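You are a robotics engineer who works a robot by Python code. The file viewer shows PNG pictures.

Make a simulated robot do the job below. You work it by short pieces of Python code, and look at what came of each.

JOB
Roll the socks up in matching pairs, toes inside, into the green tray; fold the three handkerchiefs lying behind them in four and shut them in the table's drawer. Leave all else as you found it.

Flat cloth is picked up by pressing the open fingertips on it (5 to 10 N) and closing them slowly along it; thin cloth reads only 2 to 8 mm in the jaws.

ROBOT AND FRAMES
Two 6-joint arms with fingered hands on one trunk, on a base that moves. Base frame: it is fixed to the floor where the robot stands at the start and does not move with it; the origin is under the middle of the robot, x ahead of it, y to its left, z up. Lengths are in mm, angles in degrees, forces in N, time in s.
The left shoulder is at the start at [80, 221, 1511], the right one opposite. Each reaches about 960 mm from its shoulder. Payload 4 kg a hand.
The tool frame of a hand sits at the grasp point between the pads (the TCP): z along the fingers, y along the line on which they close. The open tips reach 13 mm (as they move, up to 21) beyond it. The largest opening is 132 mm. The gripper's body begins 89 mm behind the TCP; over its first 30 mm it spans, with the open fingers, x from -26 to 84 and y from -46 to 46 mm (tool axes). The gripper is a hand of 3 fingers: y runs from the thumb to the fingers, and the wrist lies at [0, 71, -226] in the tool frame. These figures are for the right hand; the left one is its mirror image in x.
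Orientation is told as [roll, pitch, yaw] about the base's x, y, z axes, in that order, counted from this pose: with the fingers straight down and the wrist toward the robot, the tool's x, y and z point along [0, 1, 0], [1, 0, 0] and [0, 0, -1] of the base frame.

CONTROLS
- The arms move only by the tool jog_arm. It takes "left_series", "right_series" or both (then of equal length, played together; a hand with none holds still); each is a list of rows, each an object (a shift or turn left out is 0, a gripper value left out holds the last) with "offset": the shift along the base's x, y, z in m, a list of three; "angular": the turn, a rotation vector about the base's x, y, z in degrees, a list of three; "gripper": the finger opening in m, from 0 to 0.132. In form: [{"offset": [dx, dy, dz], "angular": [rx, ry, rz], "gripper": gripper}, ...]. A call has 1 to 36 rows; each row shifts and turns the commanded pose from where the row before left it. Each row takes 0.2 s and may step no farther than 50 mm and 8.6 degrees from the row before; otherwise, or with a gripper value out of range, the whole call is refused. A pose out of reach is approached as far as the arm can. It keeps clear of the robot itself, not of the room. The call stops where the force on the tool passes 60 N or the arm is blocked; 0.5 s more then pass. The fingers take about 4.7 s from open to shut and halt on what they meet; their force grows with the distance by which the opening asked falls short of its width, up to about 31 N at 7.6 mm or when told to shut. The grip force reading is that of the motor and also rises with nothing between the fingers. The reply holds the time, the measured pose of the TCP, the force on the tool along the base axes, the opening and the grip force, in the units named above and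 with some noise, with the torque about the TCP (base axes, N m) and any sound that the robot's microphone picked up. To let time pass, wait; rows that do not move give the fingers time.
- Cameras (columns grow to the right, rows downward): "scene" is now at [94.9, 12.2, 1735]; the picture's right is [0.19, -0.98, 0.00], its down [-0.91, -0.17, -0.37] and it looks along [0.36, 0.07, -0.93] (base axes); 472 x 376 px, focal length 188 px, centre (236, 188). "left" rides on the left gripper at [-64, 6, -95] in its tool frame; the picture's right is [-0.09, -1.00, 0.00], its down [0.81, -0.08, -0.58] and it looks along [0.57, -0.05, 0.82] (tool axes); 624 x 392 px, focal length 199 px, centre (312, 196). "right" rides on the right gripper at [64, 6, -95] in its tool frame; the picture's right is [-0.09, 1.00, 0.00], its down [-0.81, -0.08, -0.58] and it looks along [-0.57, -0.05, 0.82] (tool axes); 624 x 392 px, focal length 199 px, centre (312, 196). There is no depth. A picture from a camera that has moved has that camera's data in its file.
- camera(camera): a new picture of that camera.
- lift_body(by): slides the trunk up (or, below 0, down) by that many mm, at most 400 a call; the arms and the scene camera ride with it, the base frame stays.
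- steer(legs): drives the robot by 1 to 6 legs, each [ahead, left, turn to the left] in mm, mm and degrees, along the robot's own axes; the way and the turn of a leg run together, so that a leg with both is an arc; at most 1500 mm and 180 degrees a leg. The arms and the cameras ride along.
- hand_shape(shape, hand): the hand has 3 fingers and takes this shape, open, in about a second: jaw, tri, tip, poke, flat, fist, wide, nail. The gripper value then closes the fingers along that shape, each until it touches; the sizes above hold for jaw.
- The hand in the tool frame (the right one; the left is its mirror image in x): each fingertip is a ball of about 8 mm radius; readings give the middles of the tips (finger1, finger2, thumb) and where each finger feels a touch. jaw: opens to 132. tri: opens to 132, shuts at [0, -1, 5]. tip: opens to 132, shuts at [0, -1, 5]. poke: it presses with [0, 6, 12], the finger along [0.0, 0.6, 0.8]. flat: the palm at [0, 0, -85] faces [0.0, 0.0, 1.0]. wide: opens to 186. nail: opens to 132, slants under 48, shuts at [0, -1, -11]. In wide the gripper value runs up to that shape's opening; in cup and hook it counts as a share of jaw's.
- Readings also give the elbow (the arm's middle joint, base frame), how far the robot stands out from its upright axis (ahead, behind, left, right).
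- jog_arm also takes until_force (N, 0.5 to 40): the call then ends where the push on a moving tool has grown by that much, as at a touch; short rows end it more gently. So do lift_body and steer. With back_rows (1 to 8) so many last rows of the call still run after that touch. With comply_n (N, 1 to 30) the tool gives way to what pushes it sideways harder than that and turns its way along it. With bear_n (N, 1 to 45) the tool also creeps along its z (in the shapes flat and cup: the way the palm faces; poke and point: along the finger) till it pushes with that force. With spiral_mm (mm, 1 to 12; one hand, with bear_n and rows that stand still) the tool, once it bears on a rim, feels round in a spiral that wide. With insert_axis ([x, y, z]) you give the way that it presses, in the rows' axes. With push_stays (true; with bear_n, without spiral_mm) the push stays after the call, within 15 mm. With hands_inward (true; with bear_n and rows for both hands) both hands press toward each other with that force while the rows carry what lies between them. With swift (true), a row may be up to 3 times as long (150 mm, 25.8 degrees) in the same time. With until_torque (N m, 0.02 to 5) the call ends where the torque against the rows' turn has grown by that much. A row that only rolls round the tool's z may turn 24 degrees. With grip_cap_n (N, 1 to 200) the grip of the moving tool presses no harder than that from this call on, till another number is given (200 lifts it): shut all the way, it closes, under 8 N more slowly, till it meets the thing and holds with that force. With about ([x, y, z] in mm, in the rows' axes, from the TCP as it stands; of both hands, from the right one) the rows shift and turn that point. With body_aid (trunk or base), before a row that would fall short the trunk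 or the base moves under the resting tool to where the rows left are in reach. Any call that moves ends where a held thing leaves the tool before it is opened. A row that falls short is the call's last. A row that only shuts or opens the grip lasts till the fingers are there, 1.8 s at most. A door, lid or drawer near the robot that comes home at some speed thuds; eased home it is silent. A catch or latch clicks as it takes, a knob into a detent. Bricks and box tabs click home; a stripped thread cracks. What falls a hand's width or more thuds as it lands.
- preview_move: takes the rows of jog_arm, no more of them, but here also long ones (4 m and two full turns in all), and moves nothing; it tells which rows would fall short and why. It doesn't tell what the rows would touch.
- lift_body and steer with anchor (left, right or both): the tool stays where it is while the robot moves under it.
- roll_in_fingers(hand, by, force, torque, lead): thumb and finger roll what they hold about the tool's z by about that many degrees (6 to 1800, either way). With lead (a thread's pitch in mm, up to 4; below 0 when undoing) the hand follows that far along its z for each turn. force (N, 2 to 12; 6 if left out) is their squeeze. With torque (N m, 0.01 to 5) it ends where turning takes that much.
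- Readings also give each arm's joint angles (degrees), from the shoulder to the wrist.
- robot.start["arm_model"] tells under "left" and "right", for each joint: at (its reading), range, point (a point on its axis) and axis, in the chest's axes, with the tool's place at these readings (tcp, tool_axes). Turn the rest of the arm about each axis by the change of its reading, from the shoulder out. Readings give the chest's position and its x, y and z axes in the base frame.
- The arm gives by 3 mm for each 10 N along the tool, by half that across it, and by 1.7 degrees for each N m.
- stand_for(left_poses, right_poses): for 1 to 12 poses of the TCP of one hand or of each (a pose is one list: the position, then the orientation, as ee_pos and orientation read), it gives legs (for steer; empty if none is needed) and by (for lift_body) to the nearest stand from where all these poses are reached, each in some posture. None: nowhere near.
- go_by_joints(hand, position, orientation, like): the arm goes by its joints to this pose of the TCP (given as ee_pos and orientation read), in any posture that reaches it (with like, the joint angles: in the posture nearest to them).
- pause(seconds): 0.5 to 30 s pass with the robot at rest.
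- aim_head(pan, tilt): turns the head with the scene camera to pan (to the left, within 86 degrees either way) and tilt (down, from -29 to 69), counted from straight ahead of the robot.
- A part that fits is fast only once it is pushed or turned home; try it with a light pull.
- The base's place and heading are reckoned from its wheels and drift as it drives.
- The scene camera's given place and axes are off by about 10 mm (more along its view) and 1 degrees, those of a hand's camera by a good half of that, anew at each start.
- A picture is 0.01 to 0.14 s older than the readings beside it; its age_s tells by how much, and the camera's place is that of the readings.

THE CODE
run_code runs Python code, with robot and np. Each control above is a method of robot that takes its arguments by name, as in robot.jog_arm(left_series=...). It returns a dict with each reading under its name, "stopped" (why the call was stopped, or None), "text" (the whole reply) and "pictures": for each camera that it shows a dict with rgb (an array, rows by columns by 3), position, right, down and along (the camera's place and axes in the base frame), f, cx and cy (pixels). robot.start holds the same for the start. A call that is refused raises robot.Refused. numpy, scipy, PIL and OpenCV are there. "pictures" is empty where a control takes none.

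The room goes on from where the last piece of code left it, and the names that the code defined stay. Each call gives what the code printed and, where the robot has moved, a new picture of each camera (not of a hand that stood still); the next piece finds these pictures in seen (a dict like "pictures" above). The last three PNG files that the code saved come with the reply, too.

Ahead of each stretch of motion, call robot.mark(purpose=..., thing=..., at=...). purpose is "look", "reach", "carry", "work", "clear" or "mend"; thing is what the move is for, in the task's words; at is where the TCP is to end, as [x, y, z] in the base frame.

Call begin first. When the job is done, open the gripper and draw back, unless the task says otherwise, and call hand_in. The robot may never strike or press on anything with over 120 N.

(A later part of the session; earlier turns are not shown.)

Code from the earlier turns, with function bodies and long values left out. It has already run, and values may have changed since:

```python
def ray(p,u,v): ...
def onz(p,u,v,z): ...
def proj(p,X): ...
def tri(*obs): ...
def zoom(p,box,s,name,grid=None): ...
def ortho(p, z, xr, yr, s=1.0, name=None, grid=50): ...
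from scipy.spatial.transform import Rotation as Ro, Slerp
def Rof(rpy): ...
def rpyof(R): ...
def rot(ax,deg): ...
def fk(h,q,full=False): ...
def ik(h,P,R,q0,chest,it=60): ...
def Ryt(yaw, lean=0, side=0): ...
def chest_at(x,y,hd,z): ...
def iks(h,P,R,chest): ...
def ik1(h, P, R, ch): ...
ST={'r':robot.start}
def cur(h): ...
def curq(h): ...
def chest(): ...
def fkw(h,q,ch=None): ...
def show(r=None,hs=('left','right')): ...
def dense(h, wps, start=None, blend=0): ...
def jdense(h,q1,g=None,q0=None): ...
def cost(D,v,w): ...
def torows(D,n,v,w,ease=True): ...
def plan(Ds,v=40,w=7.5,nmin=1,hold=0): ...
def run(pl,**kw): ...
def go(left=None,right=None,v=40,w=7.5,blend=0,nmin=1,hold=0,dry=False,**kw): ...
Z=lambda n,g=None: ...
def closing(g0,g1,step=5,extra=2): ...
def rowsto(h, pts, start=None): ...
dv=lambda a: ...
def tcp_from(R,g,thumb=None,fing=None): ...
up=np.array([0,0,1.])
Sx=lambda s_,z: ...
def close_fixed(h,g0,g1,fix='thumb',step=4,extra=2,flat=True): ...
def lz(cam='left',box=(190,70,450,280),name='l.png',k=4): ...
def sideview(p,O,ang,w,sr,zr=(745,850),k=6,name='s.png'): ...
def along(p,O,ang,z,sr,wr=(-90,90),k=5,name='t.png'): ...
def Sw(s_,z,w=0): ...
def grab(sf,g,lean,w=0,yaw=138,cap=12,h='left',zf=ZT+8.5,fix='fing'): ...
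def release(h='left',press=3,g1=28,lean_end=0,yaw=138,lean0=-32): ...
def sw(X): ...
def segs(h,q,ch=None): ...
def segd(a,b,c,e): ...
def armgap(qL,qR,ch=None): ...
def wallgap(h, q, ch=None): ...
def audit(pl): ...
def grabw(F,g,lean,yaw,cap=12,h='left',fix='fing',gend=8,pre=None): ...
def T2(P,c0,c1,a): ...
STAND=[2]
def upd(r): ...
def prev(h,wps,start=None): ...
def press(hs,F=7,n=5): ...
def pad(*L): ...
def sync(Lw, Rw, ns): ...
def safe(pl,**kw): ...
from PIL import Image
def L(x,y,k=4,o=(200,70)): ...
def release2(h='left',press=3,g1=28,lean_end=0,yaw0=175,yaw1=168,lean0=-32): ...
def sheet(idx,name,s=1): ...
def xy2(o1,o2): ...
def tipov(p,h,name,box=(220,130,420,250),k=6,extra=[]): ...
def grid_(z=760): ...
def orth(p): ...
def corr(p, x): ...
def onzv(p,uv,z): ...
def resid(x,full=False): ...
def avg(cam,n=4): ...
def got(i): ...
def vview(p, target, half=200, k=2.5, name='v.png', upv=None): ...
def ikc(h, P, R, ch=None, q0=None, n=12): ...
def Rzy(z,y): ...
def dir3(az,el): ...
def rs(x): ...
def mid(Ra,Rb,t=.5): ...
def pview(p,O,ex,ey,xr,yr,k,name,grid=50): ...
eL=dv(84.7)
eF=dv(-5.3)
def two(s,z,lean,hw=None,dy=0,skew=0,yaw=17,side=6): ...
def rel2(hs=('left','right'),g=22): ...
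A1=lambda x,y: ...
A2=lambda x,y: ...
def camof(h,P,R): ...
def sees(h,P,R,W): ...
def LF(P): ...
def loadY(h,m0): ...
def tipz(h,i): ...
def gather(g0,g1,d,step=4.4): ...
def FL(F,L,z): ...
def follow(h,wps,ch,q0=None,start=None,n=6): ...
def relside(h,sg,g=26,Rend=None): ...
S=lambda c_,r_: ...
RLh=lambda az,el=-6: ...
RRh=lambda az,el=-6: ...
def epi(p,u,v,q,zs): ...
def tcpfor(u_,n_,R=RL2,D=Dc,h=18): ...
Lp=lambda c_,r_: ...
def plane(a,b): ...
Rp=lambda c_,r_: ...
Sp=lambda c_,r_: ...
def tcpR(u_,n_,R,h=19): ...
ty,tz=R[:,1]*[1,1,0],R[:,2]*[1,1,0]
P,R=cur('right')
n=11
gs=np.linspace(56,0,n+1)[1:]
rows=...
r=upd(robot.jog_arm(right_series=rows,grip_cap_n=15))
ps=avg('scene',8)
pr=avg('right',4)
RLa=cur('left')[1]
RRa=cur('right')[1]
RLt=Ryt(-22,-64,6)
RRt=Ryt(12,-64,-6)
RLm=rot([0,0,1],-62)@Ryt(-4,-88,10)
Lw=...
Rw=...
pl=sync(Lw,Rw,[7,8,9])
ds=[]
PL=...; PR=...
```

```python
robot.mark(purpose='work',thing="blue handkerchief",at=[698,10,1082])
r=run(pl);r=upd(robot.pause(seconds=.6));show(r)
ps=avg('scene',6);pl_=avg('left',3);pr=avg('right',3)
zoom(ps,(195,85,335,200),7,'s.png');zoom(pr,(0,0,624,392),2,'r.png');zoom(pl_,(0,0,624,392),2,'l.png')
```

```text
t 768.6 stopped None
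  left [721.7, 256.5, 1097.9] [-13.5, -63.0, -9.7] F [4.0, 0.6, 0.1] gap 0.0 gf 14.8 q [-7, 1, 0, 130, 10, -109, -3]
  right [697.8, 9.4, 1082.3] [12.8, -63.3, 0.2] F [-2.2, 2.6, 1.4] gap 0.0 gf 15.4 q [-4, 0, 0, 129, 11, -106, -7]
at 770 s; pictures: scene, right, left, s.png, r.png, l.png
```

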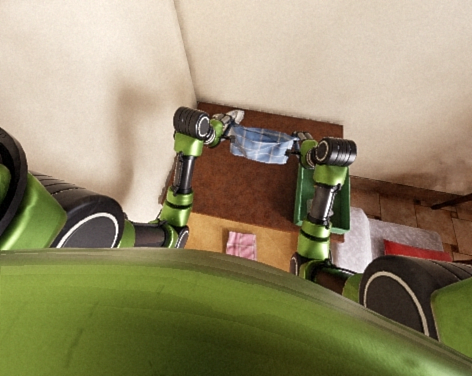

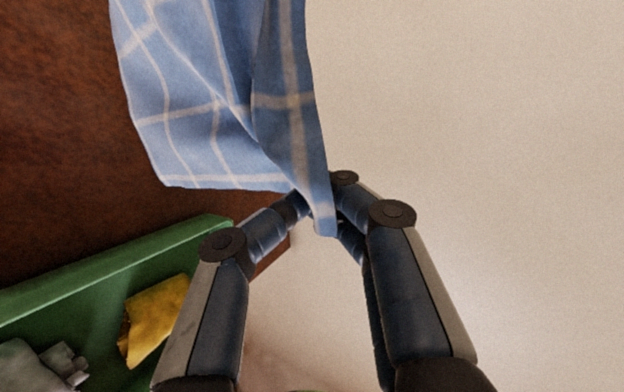

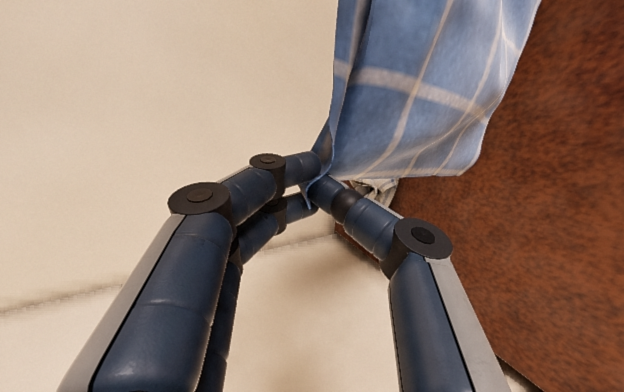

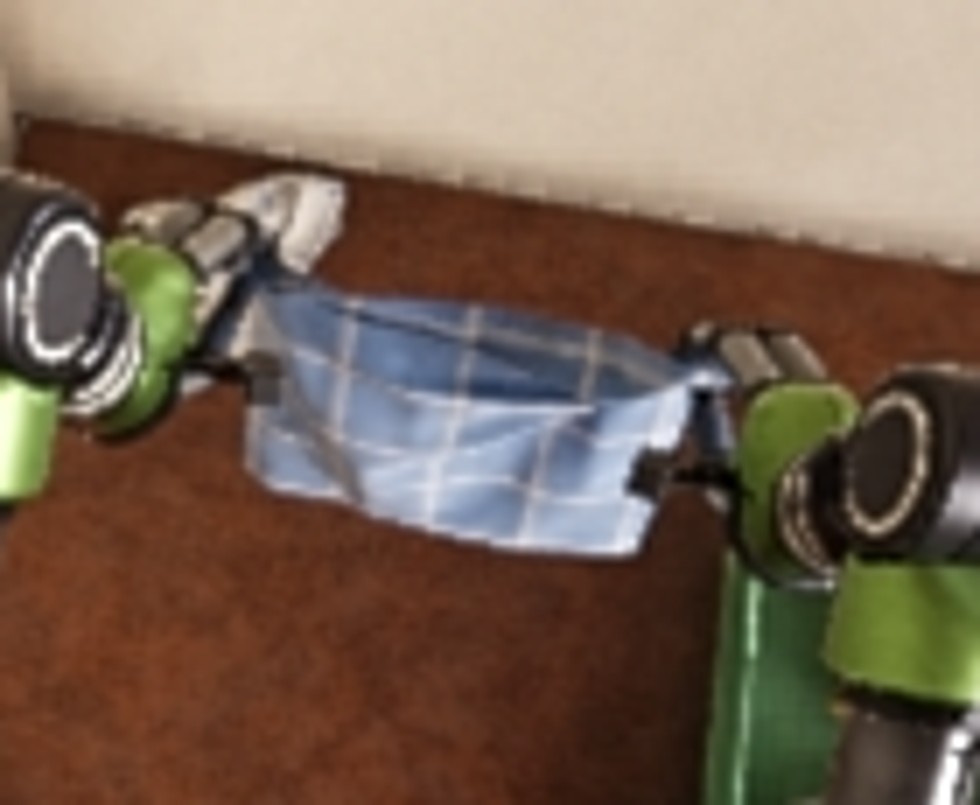

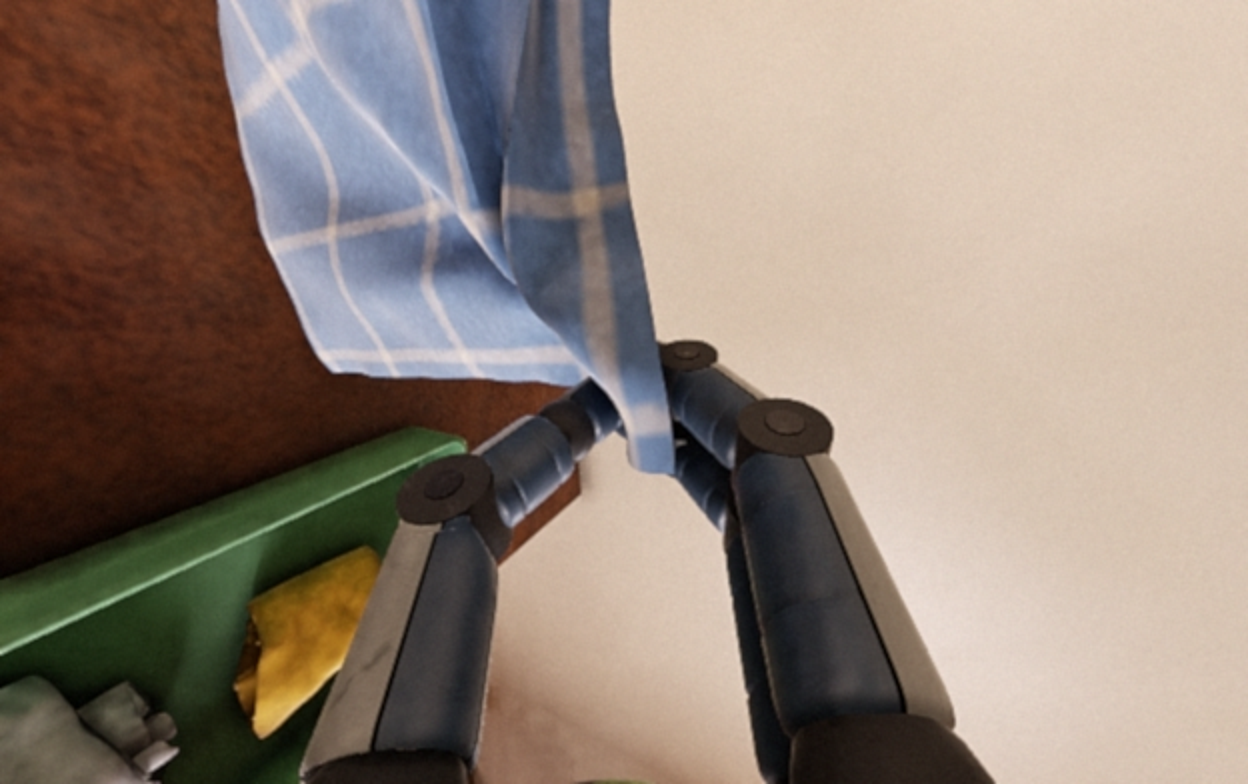

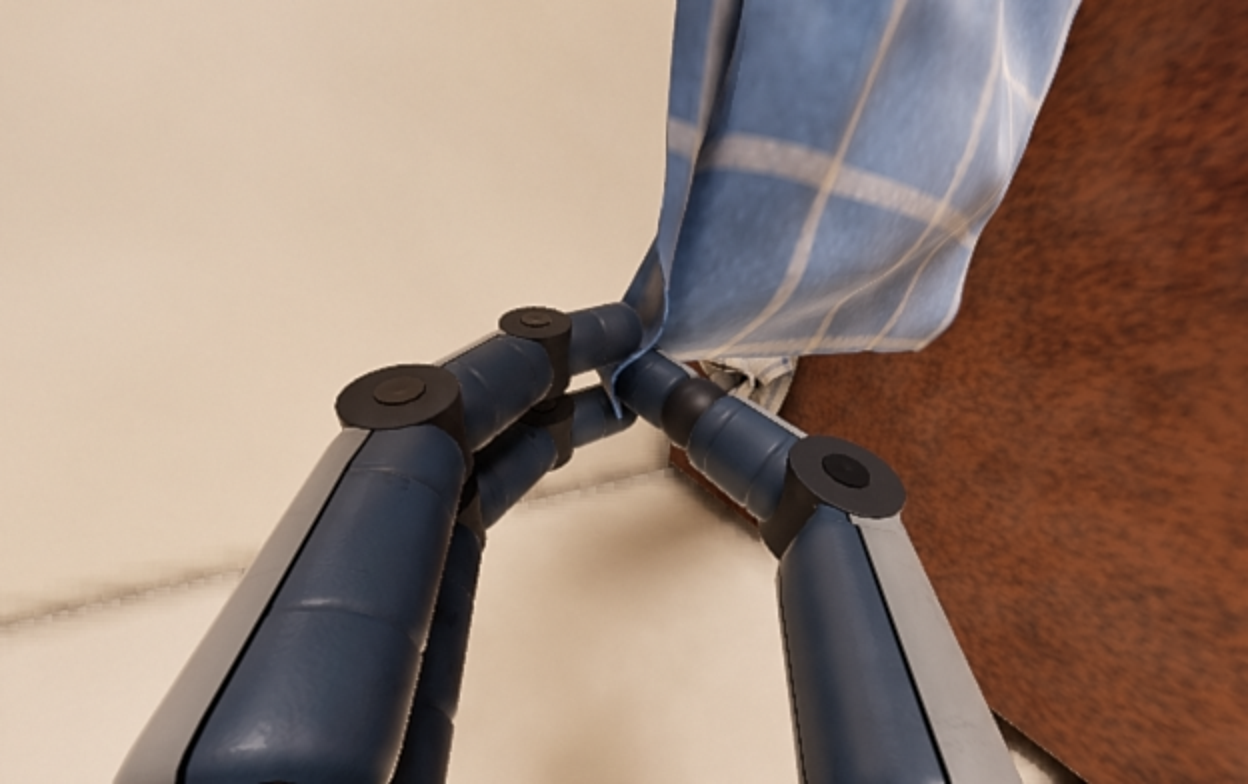

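```python
fL0=np.array(ST['r']['left_wrist_force']);fR0=np.array(ST['r']['right_wrist_force'])
def widen(d,n=2):
    r=upd(robot.jog_arm(left_series=[{'offset':(eL*d/2/n/1000).tolist()}]*n,right_series=[{'offset':(-eL*d/2/n/1000).tolist()}]*n))
    T=((np.array(r['right_wrist_force'])-fR0)@eL-(np.array(r['left_wrist_force'])-fL0)@eL)/2
    print('dist',round(np.linalg.norm(cur('left')[0]-cur('right')[0]),1),'T',round(T,1));return T
robot.mark(purpose='work',thing="blue handkerchief",at=[697,0,1082])
T=widen(14,3)
for k in range(4):
    if T>0.9: break
    T=widen(4,1)
robot.mark(purpose='carry',thing="blue handkerchief",at=[528,16,1082])
r=upd(robot.steer(legs=[[-170,0,0]]));STAND[0]+=1;r=upd(robot.pause(seconds=1.0));show(r);print(chest()[0])
ps=avg('scene',6);pl_=avg('left',3);pr=avg('right',3)
zoom(ps,(195,85,335,200),7,'s.png');zoom(pr,(0,0,624,392),2,'r.png');zoom(pl_,(0,0,624,392),2,'l.png')
```

```text
dist 261.1 T -0.2
dist 265.4 T -0.3
dist 270.3 T -0.3
dist 272.7 T 0.2
dist 276.9 T 1.5
t 777.2 stopped None
  left [557.2, 284.4, 1098.0] [-13.5, -63.3, -10.1] F [3.7, -0.6, -0.3] gap 0.0 gf 15.4 q [-4, 1, 0, 130, 11, -109, -5]
  right [529.6, 9.2, 1081.6] [12.9, -63.2, 0.4] F [-1.6, 3.0, 1.5] gap 0.0 gf 14.5 q [-2, 0, 0, 129, 12, -106, -9]
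[ -17.8  209.3 1436. ]
at 778 s; pictures: scene, right, left, s.png, r.png, l.png
```

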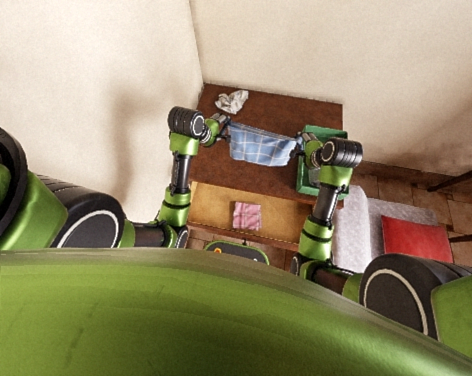

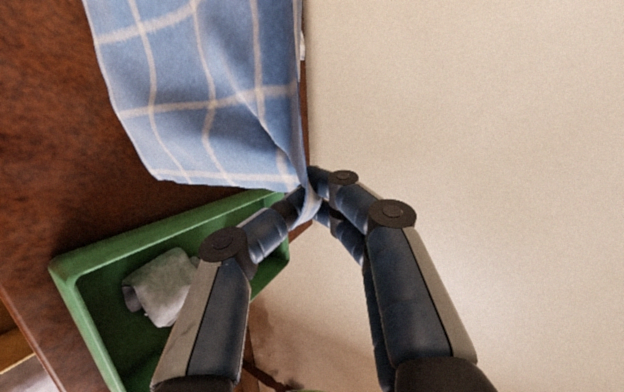

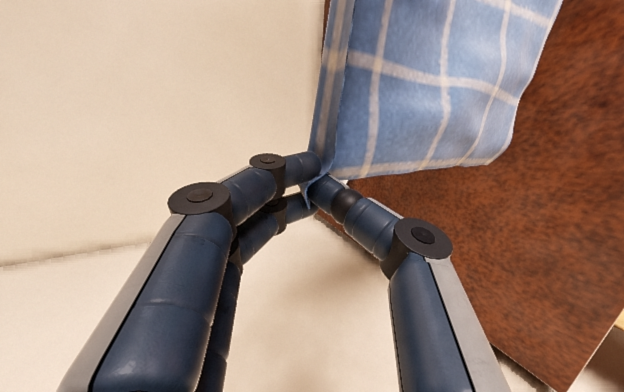

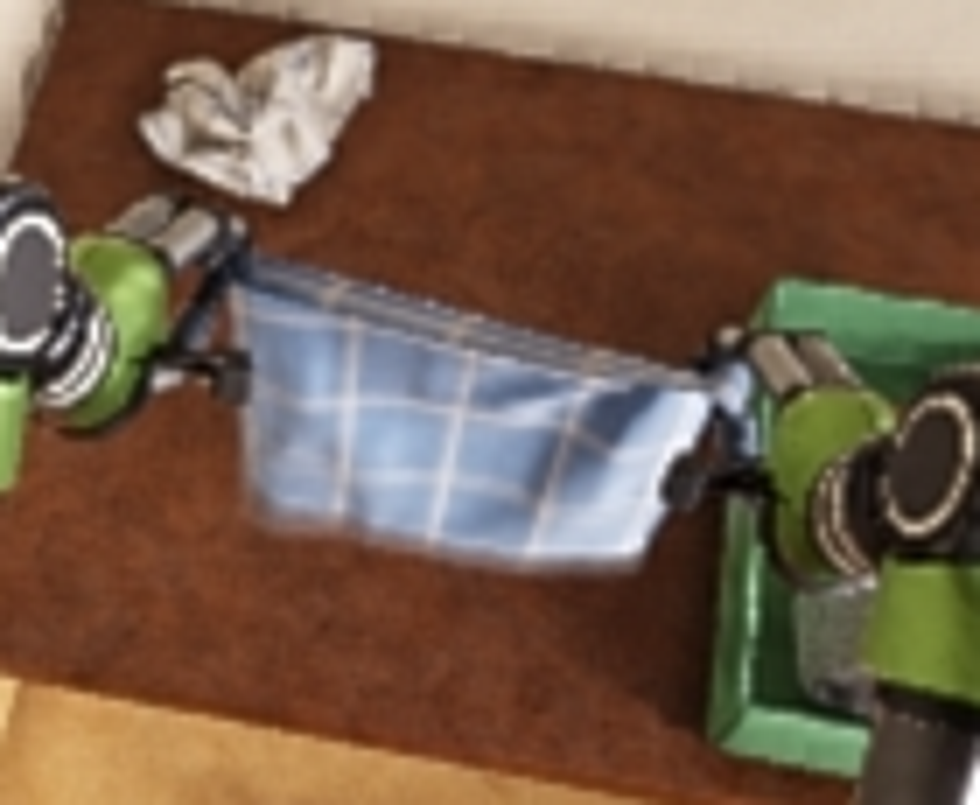

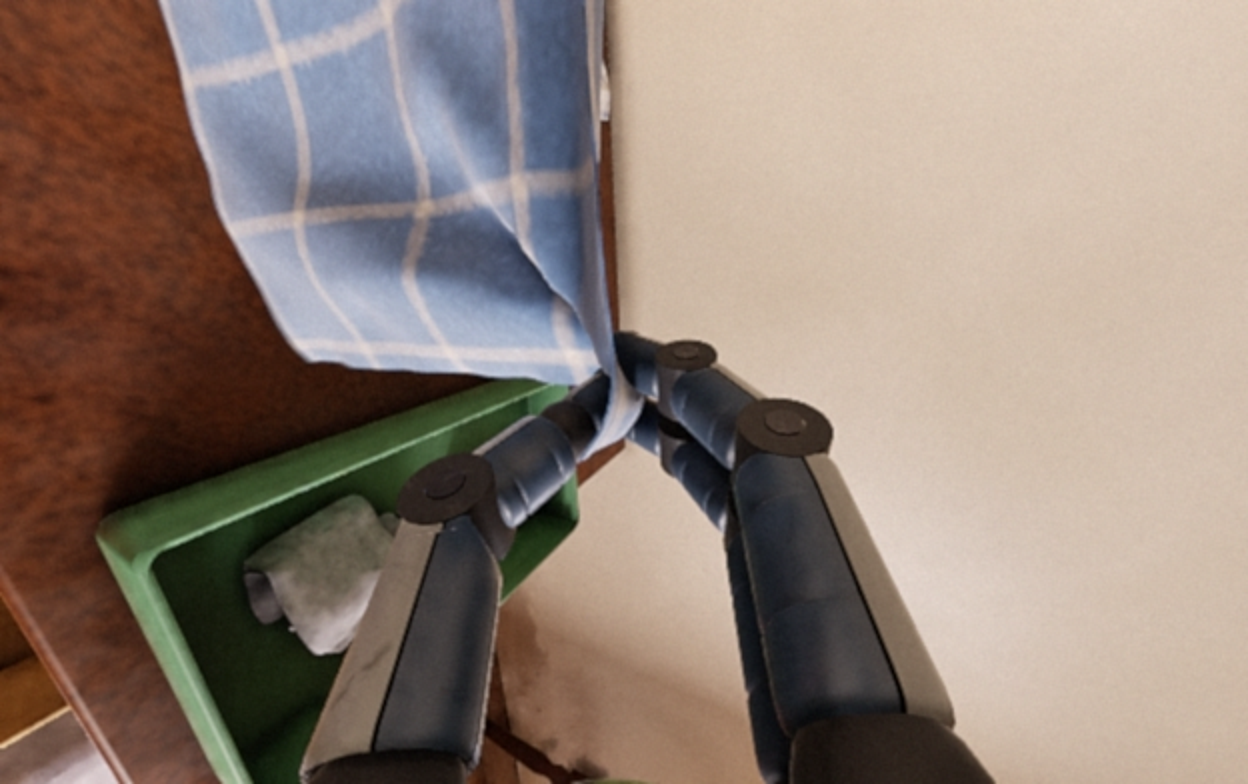

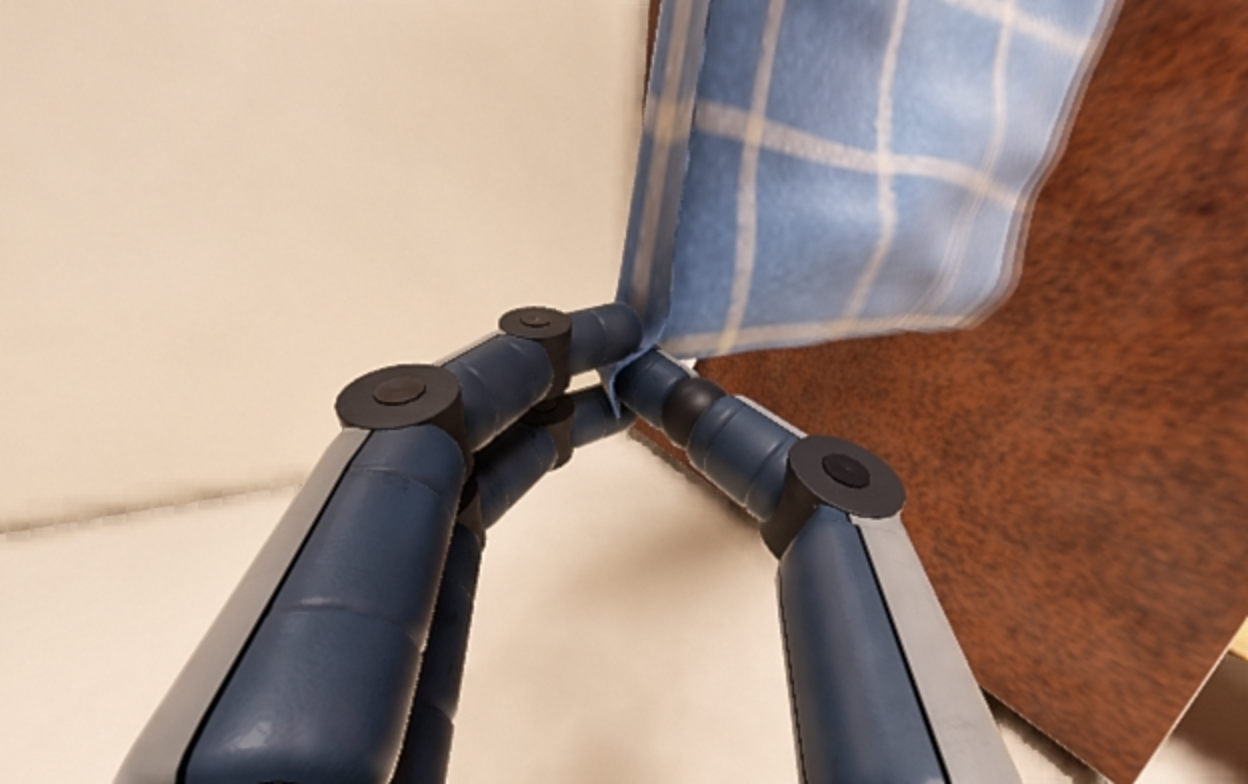

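```python
r=upd(robot.pause(seconds=1.0))
ps=avg('scene',6);pl_=avg('left',4);pr=avg('right',4)
zoom(ps,(220,120,310,180),11,'s.png');zoom(pr,(90,100,330,240),4.2,'r.png');zoom(pl_,(300,80,560,220),4,'l.png')
```

```text
at 780 s; pictures: scene, s.png, r.png, l.png
```

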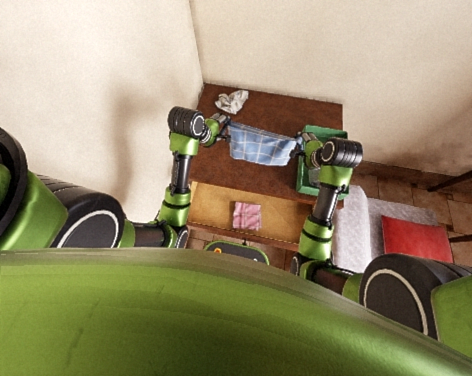

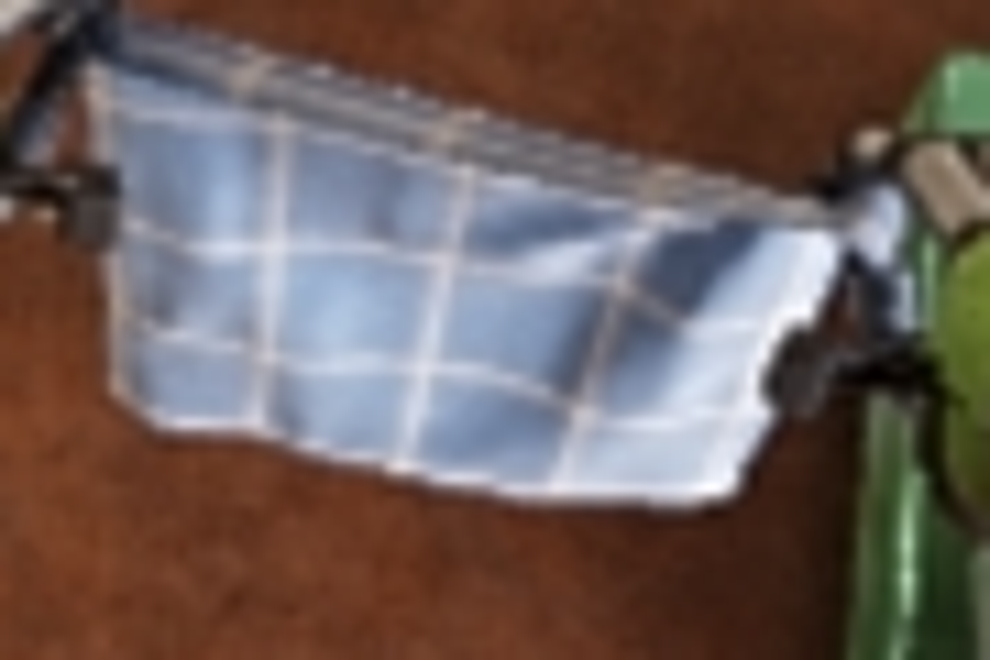

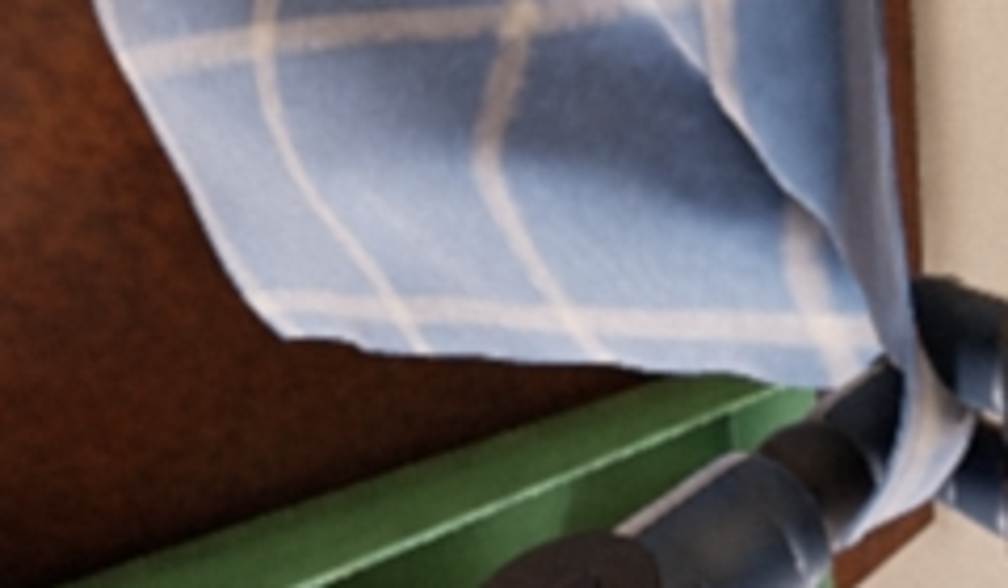

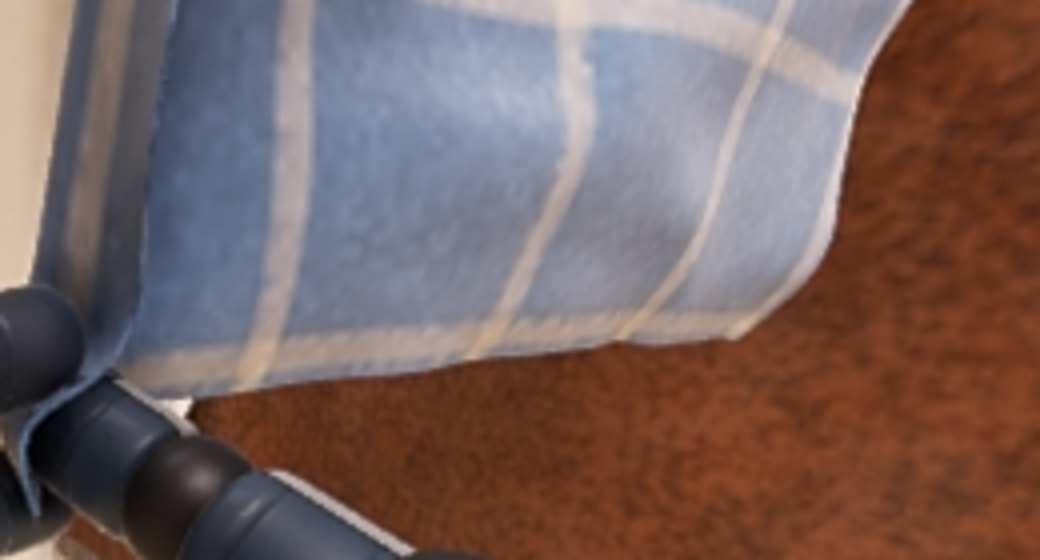

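```python
Sp=lambda c_,r_:(ps,220+c_/11,120+r_/11);Rp=lambda c_,r_:(pr,90+c_/4.2,100+r_/4.2);Lp=lambda c_,r_:(pl_,300+c_/4,80+r_/4)
for nm,a,b in(('BR',Rp(283,338),Sp(737,495)),('BL',Lp(740,338),Sp(112,388)),('R quarter',Rp(133,68),Sp(562,497)),('L quarter',Lp(858,103),Sp(253,433)),('R mid side',Rp(578,322),Sp(765,322)),('L mid side',Lp(495,335),Sp(118,228))):
    W,e=tri(a,b);print(nm,LF(W),W[2].round(),np.round(e,1))
print(LF(cur('left')[0]),cur('left')[0][2],LF(cur('right')[0]),cur('right')[0][2])
```

```text
BR [552.2  47.3] 843.0 [0.3 0.3]
BL [552.5 332.9] 840.0 [0. 0.]
R quarter [535.4 123.7] 843.0 [0.1 0.1]
L quarter [544.3 265.7] 836.0 [0.2 0.2]
R mid side [467.7  87.7] 1085.0 [4.6 4.6]
L mid side [575.3 333.3] 929.0 [0. 0.]
[528.6 334.7] 1098.0 [526.6  58. ] 1081.5
at 780 s; pictures: none, as the robot has not moved
```

```python
zoom(pl_,(290,0,450,215),4.6,'l.png');zoom(pr,(200,0,360,240),4.2,'r.png')
Lq=lambda u,v:(pl_,u,v);Rq=lambda u,v:(pr,u,v)
for nm,a,b in(('L s3',Lp(765,50),Sp(265,355)),('L s2',Lq(442,82),Sp(272,248)),('L s1',Lq(377,66),Sp(280,118)),('L top',Lq(334,60),Sp(248,78)),('R s3',Rp(262,42),Sp(582,412)),('R s2',Rp(522,15),Sp(620,285)),('R s1',Rq(260,92),Sp(645,215))):
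    W,e=tri(a,b);print(nm,LF(W),W[2].round(),np.round(e,1))
```

```text
L s3 [539.2 262.4] 908.0 [0.1 0.1]
L s2 [543.7 263.5] 978.0 [0.8 0.8]
L s1 [546.5 264.8] 1047.0 [1.4 1.4]
L top [525.5 274.6] 1092.0 [0.2 0.2]
R s3 [540.3 125.9] 903.0 [1.7 1.7]
R s2 [560.9 126.2] 966.0 [0.6 0.6]
R s1 [548.7 127.1] 1030.0 [1.8 1.8]
at 780 s; pictures: l.png, r.png
```

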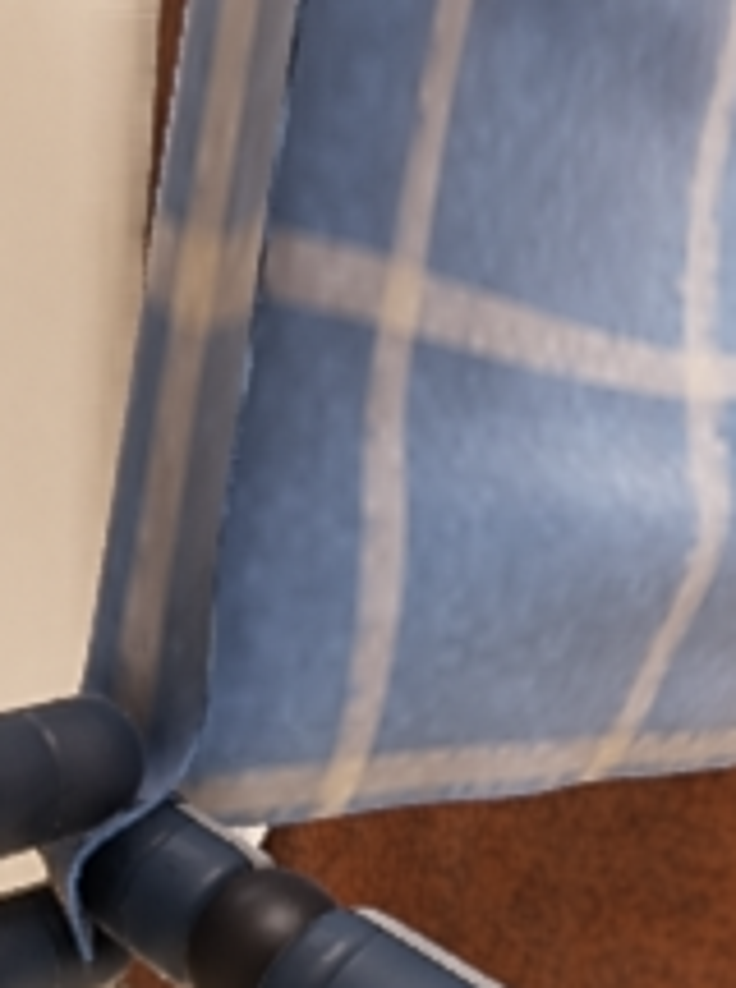

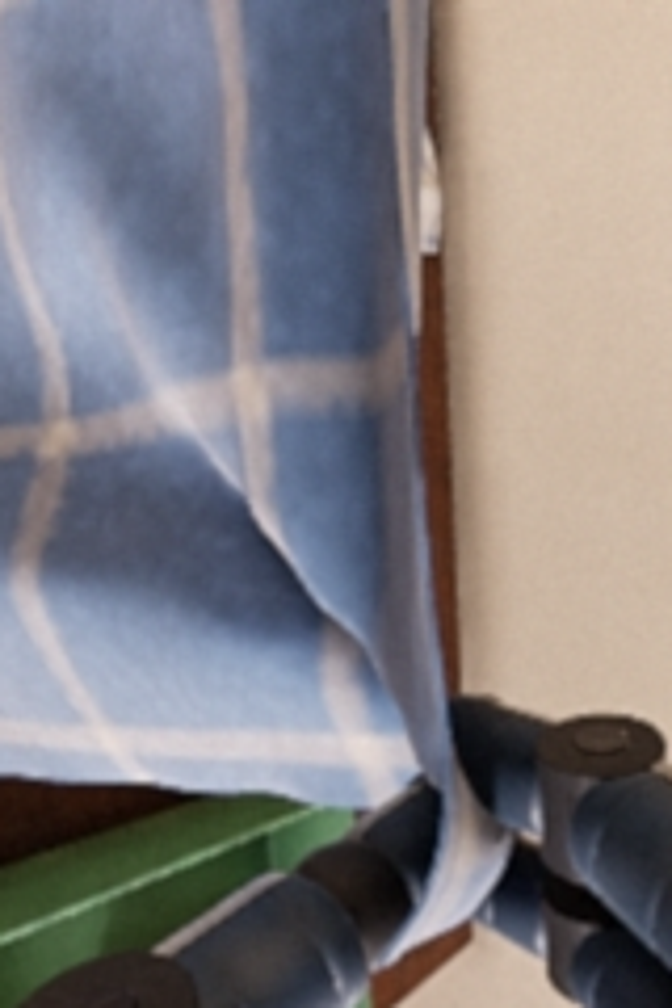

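```python
M0=(cur('left')[0]+cur('right')[0])/2;HW=137.0;print(LF(M0))
def twoa(s,z,lean,e,a=9,dy=40,hw=None):
    (pl0,Rl),(pr0,Rr)=two(s,z,lean,hw,dy);e=np.array(e,float);e/=np.linalg.norm(e);d=(eF*e[0]+up*e[1])*a
    return (pl0+d,Rl),(pr0-d,Rr)
WP=[twoa(0,1045,-64,(0,1)),twoa(8,1010,-62,(0,1)),twoa(50,975,-60,(.15,1)),twoa(115,935,-57,(.3,1)),twoa(170,897,-54,(.35,1))]
Lw=[w[0] for w in WP];Rw=[w[1] for w in WP]
print(follow('left',Lw,chest())[-1],follow('right',Rw,chest())[-1])
robot.mark(purpose='work',thing="blue handkerchief",at=Lw[-1][0].round().tolist())
pl=sync(Lw,Rw,[5,4,4,5,5]);r=safe(pl);show(r)
ps=avg('scene',6);pl_=avg('left',3);pr=avg('right',3)
ortho(ps,762,(480,800),(-20,400),2.4,'s.png');zoom(pr,(0,0,624,392),2,'r.png');zoom(pl_,(0,0,624,392),2,'l.png')
```

```text
[527.6 196.3]
([1, 24, 0, 70, 10, -82, -17], True, 27) ([-6, 24, 0, 67, 9, -78, -11], True, 31)
rows 25 min arm gap 164 (row 23), wall gap 145, min z L 905 R 889
t 785.9 stopped None
  left [732.2, 306.9, 905.3] [-10.1, -53.5, -14.0] F [3.2, 0.3, -0.1] gap 0.0 gf 15.1 q [1, 23, 0, 72, 10, -83, -17]
  right [700.4, 34.9, 888.9] [10.5, -53.6, 3.0] F [-1.9, 2.6, 1.4] gap 0.0 gf 14.5 q [-6, 23, 0, 69, 9, -79, -11]
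at 786 s; pictures: scene, right, left, s.png, r.png, l.png
```

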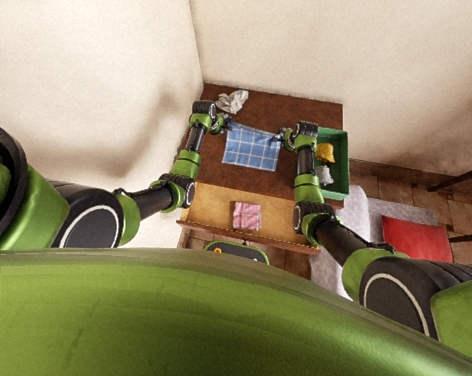

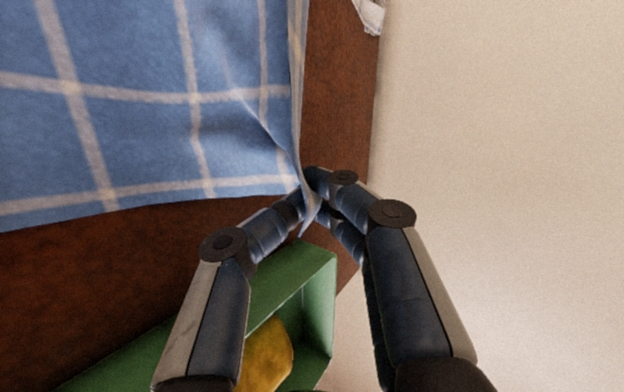

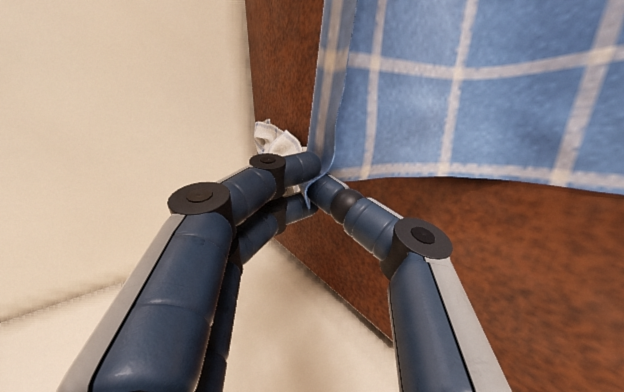

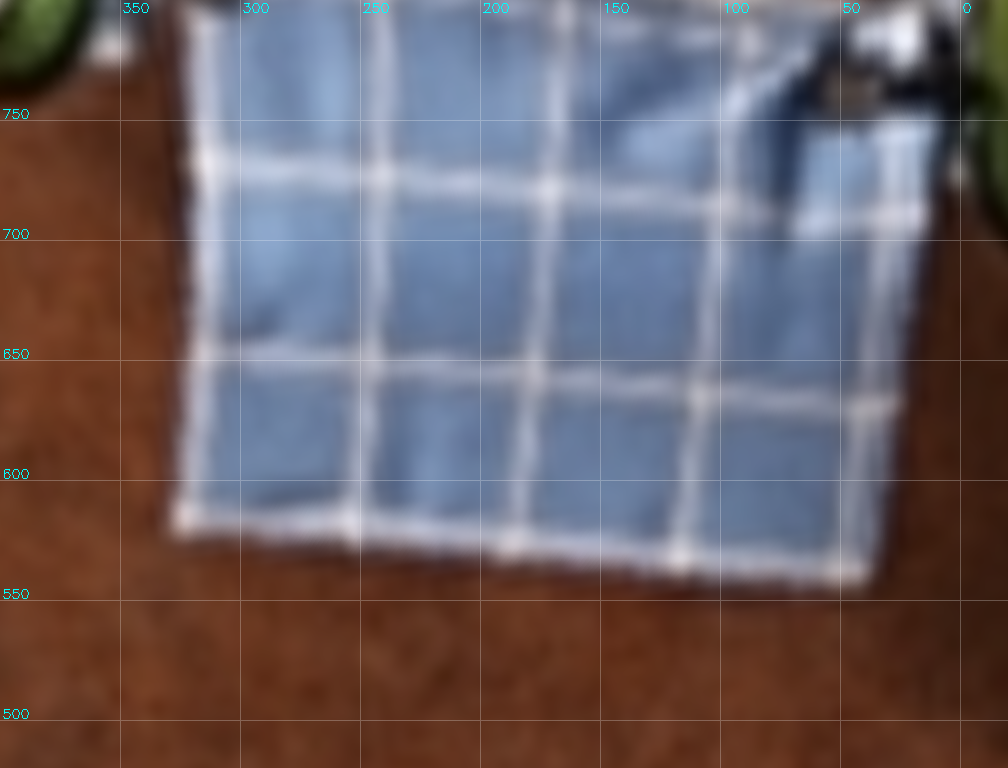

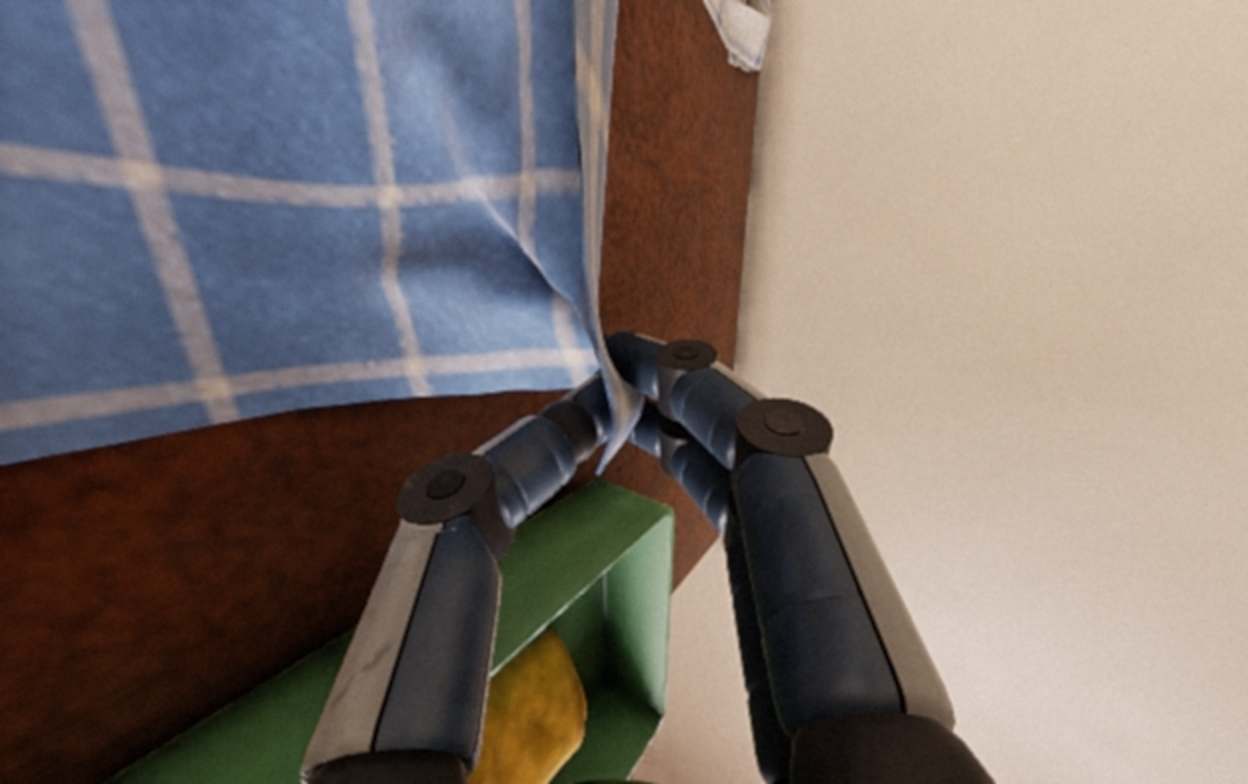

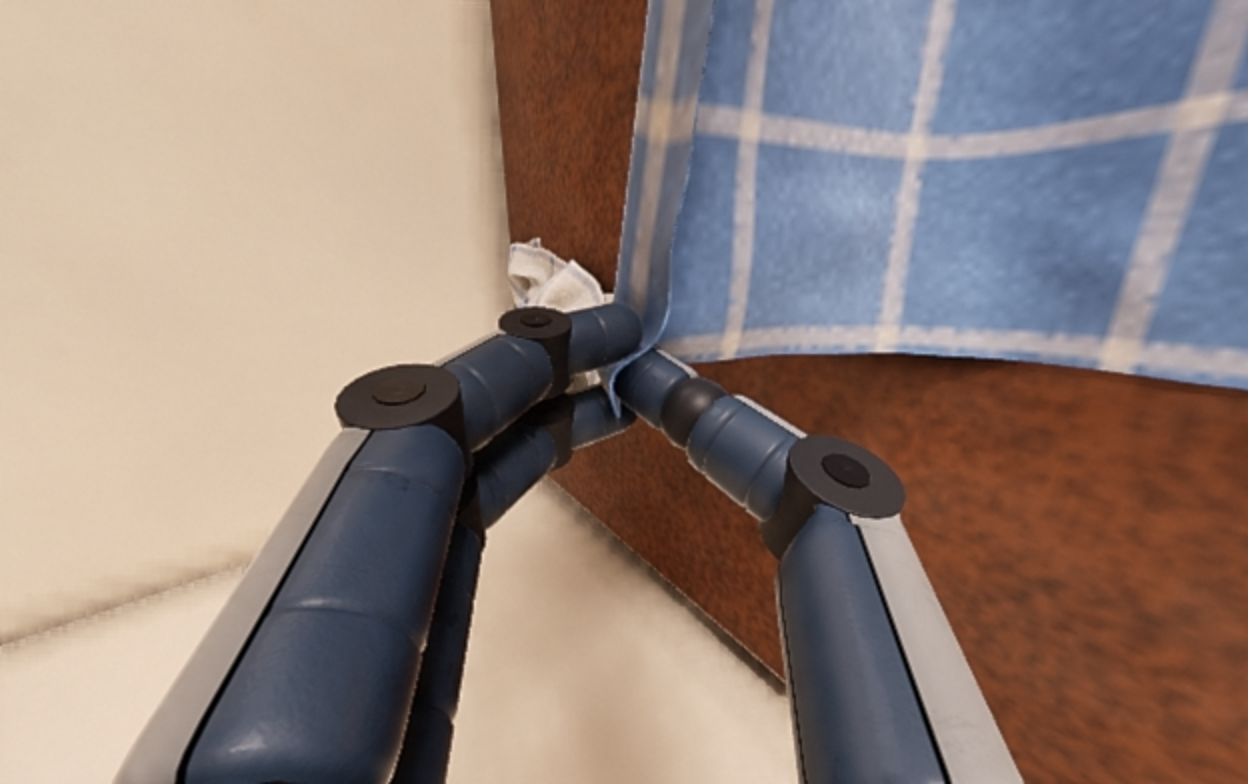

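```python
show()
ps=avg('scene',4); ortho(ps,762,(450,1150),(-100,560),1.3,'o.png')
zoom(ps,(0,0,472,376),2,'s.png')
```

```text
t 785.9 stopped None
  left [732.2, 306.9, 905.3] [-10.1, -53.5, -14.0] F [3.2, 0.3, -0.1] gap 0.0 gf 15.1 q [1, 23, 0, 72, 10, -83, -17]
  right [700.4, 34.9, 888.9] [10.5, -53.6, 3.0] F [-1.9, 2.6, 1.4] gap 0.0 gf 14.5 q [-6, 23, 0, 69, 9, -79, -11]
   left_touch [[-12.8, 5.3, 11.7], [11.1, 4.5, 12.3], None]
   right_touch [[6.9, 12.1, 2.0], [-11.6, 17.2, 3.5], [-0.3, -9.6, 2.8]]
at 786 s; pictures: o.png, s.png
```

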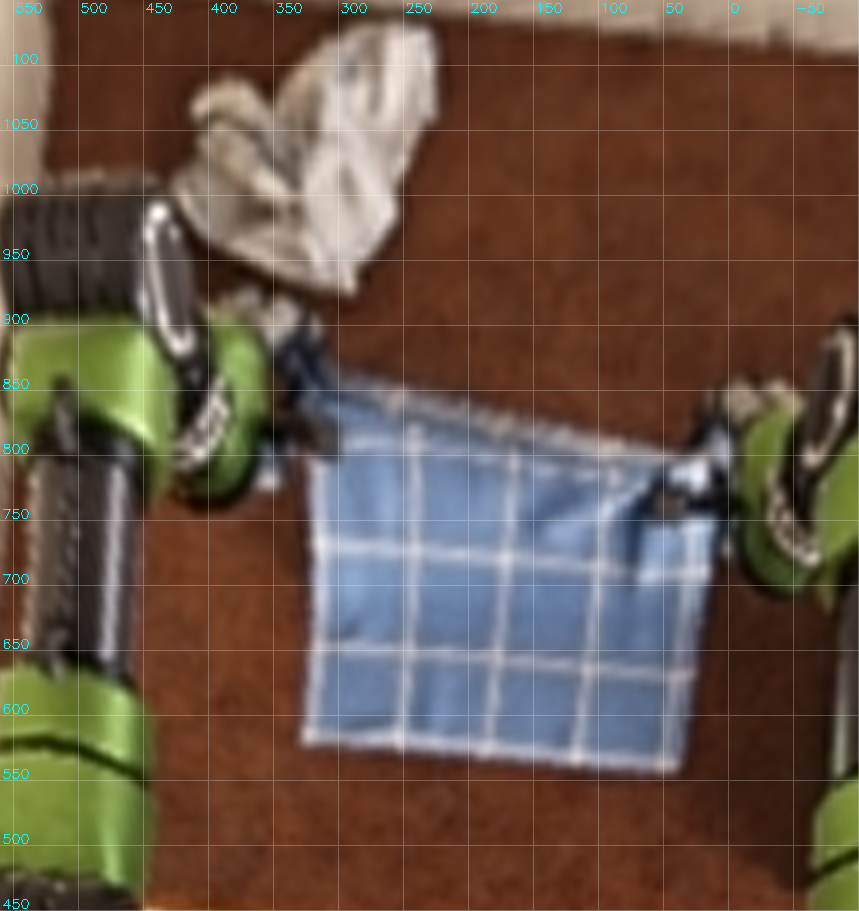

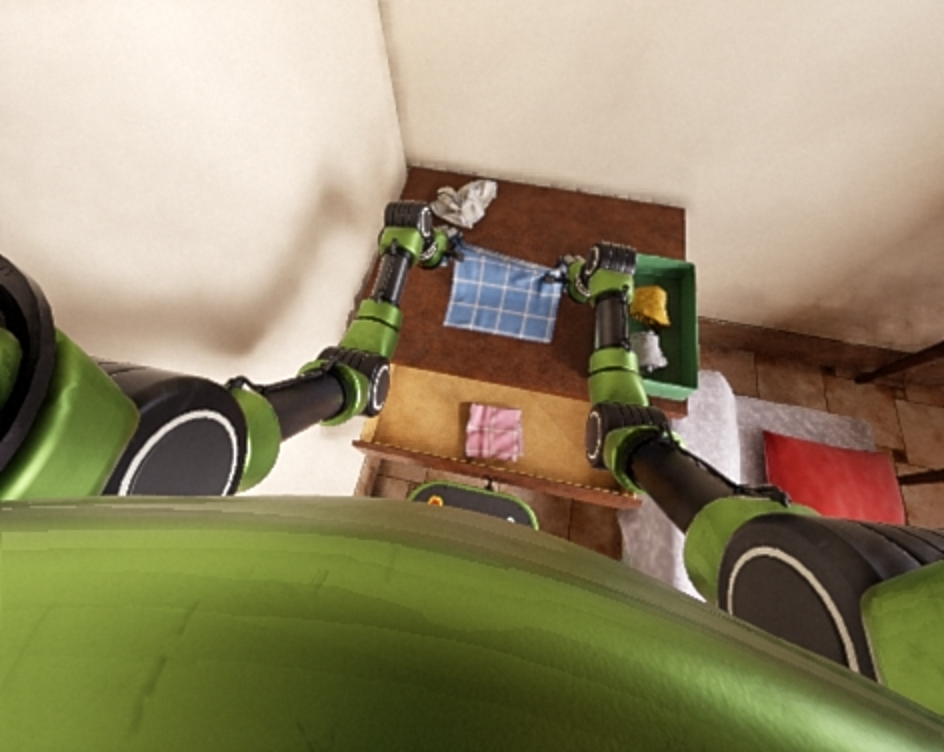

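```python
W=[twoa(122,882,-49,(-.2,1),a=9),twoa(80,852,-44,(-.7,.8),a=10),twoa(54,815,-38,(-1,.45),a=12),twoa(43,796,-36,(-1,.25),a=13),twoa(39,785,-34,(-1,.12),a=13)]
for l,r in W: print(np.round(LF(l[0]),0),l[0][2].round(),np.round(LF(r[0]),0),r[0][2].round(),np.linalg.norm(l[0]-r[0]).round(1))
print(np.linalg.norm(cur('left')[0]-cur('right')[0]))
pl=sync([w[0] for w in W],[w[1] for w in W],[4,4,4,3,2])
robot.mark(purpose='work',thing='blue handkerchief (first fold)',at=W[-1][0][0].round().tolist())
safe(pl);show()
ps=avg('scene',4); ortho(ps,762,(450,850),(-50,450),2,'o.png')
pL=avg('left',2);pR=avg('right',2)
Image.fromarray(np.vstack([pL['rgb'],pR['rgb']]).astype(np.uint8)).resize((936,1176)).save('h.png')
```

```text
[648. 373.] 891.0 [651.  99.] 873.0 274.6
[601. 373.] 860.0 [614.  99.] 844.0 274.7
[571. 373.] 820.0 [593.  99.] 810.0 275.0
[558. 373.] 799.0 [583.  99.] 793.0 275.2
[554. 373.] 787.0 [580.  99.] 783.0 275.2
274.343215698876
rows 19 min arm gap 155 (row 18), wall gap 149, min z L 787 R 783
t 790.4 stopped None
  left [585.4, 320.1, 786.2] [-7.1, -33.7, -18.3] F [3.1, -0.5, 0.3] gap 0.0 gf 15.3 q [-1, 12, 0, 74, 4, -93, -16]
  right [585.8, 45.3, 783.2] [6.9, -33.8, 7.8] F [-0.6, 2.3, 1.6] gap 0.0 gf 14.4 q [-9, 18, 0, 65, 5, -90, -9]
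   left_touch [[-12.8, 5.3, 11.7], [11.1, 4.5, 12.3], None]
   right_touch [[6.9, 12.1, 2.0], [-11.6, 17.2, 3.5], [-0.3, -9.6, 2.8]]
at 790 s; pictures: scene, right, left, o.png, h.png
```

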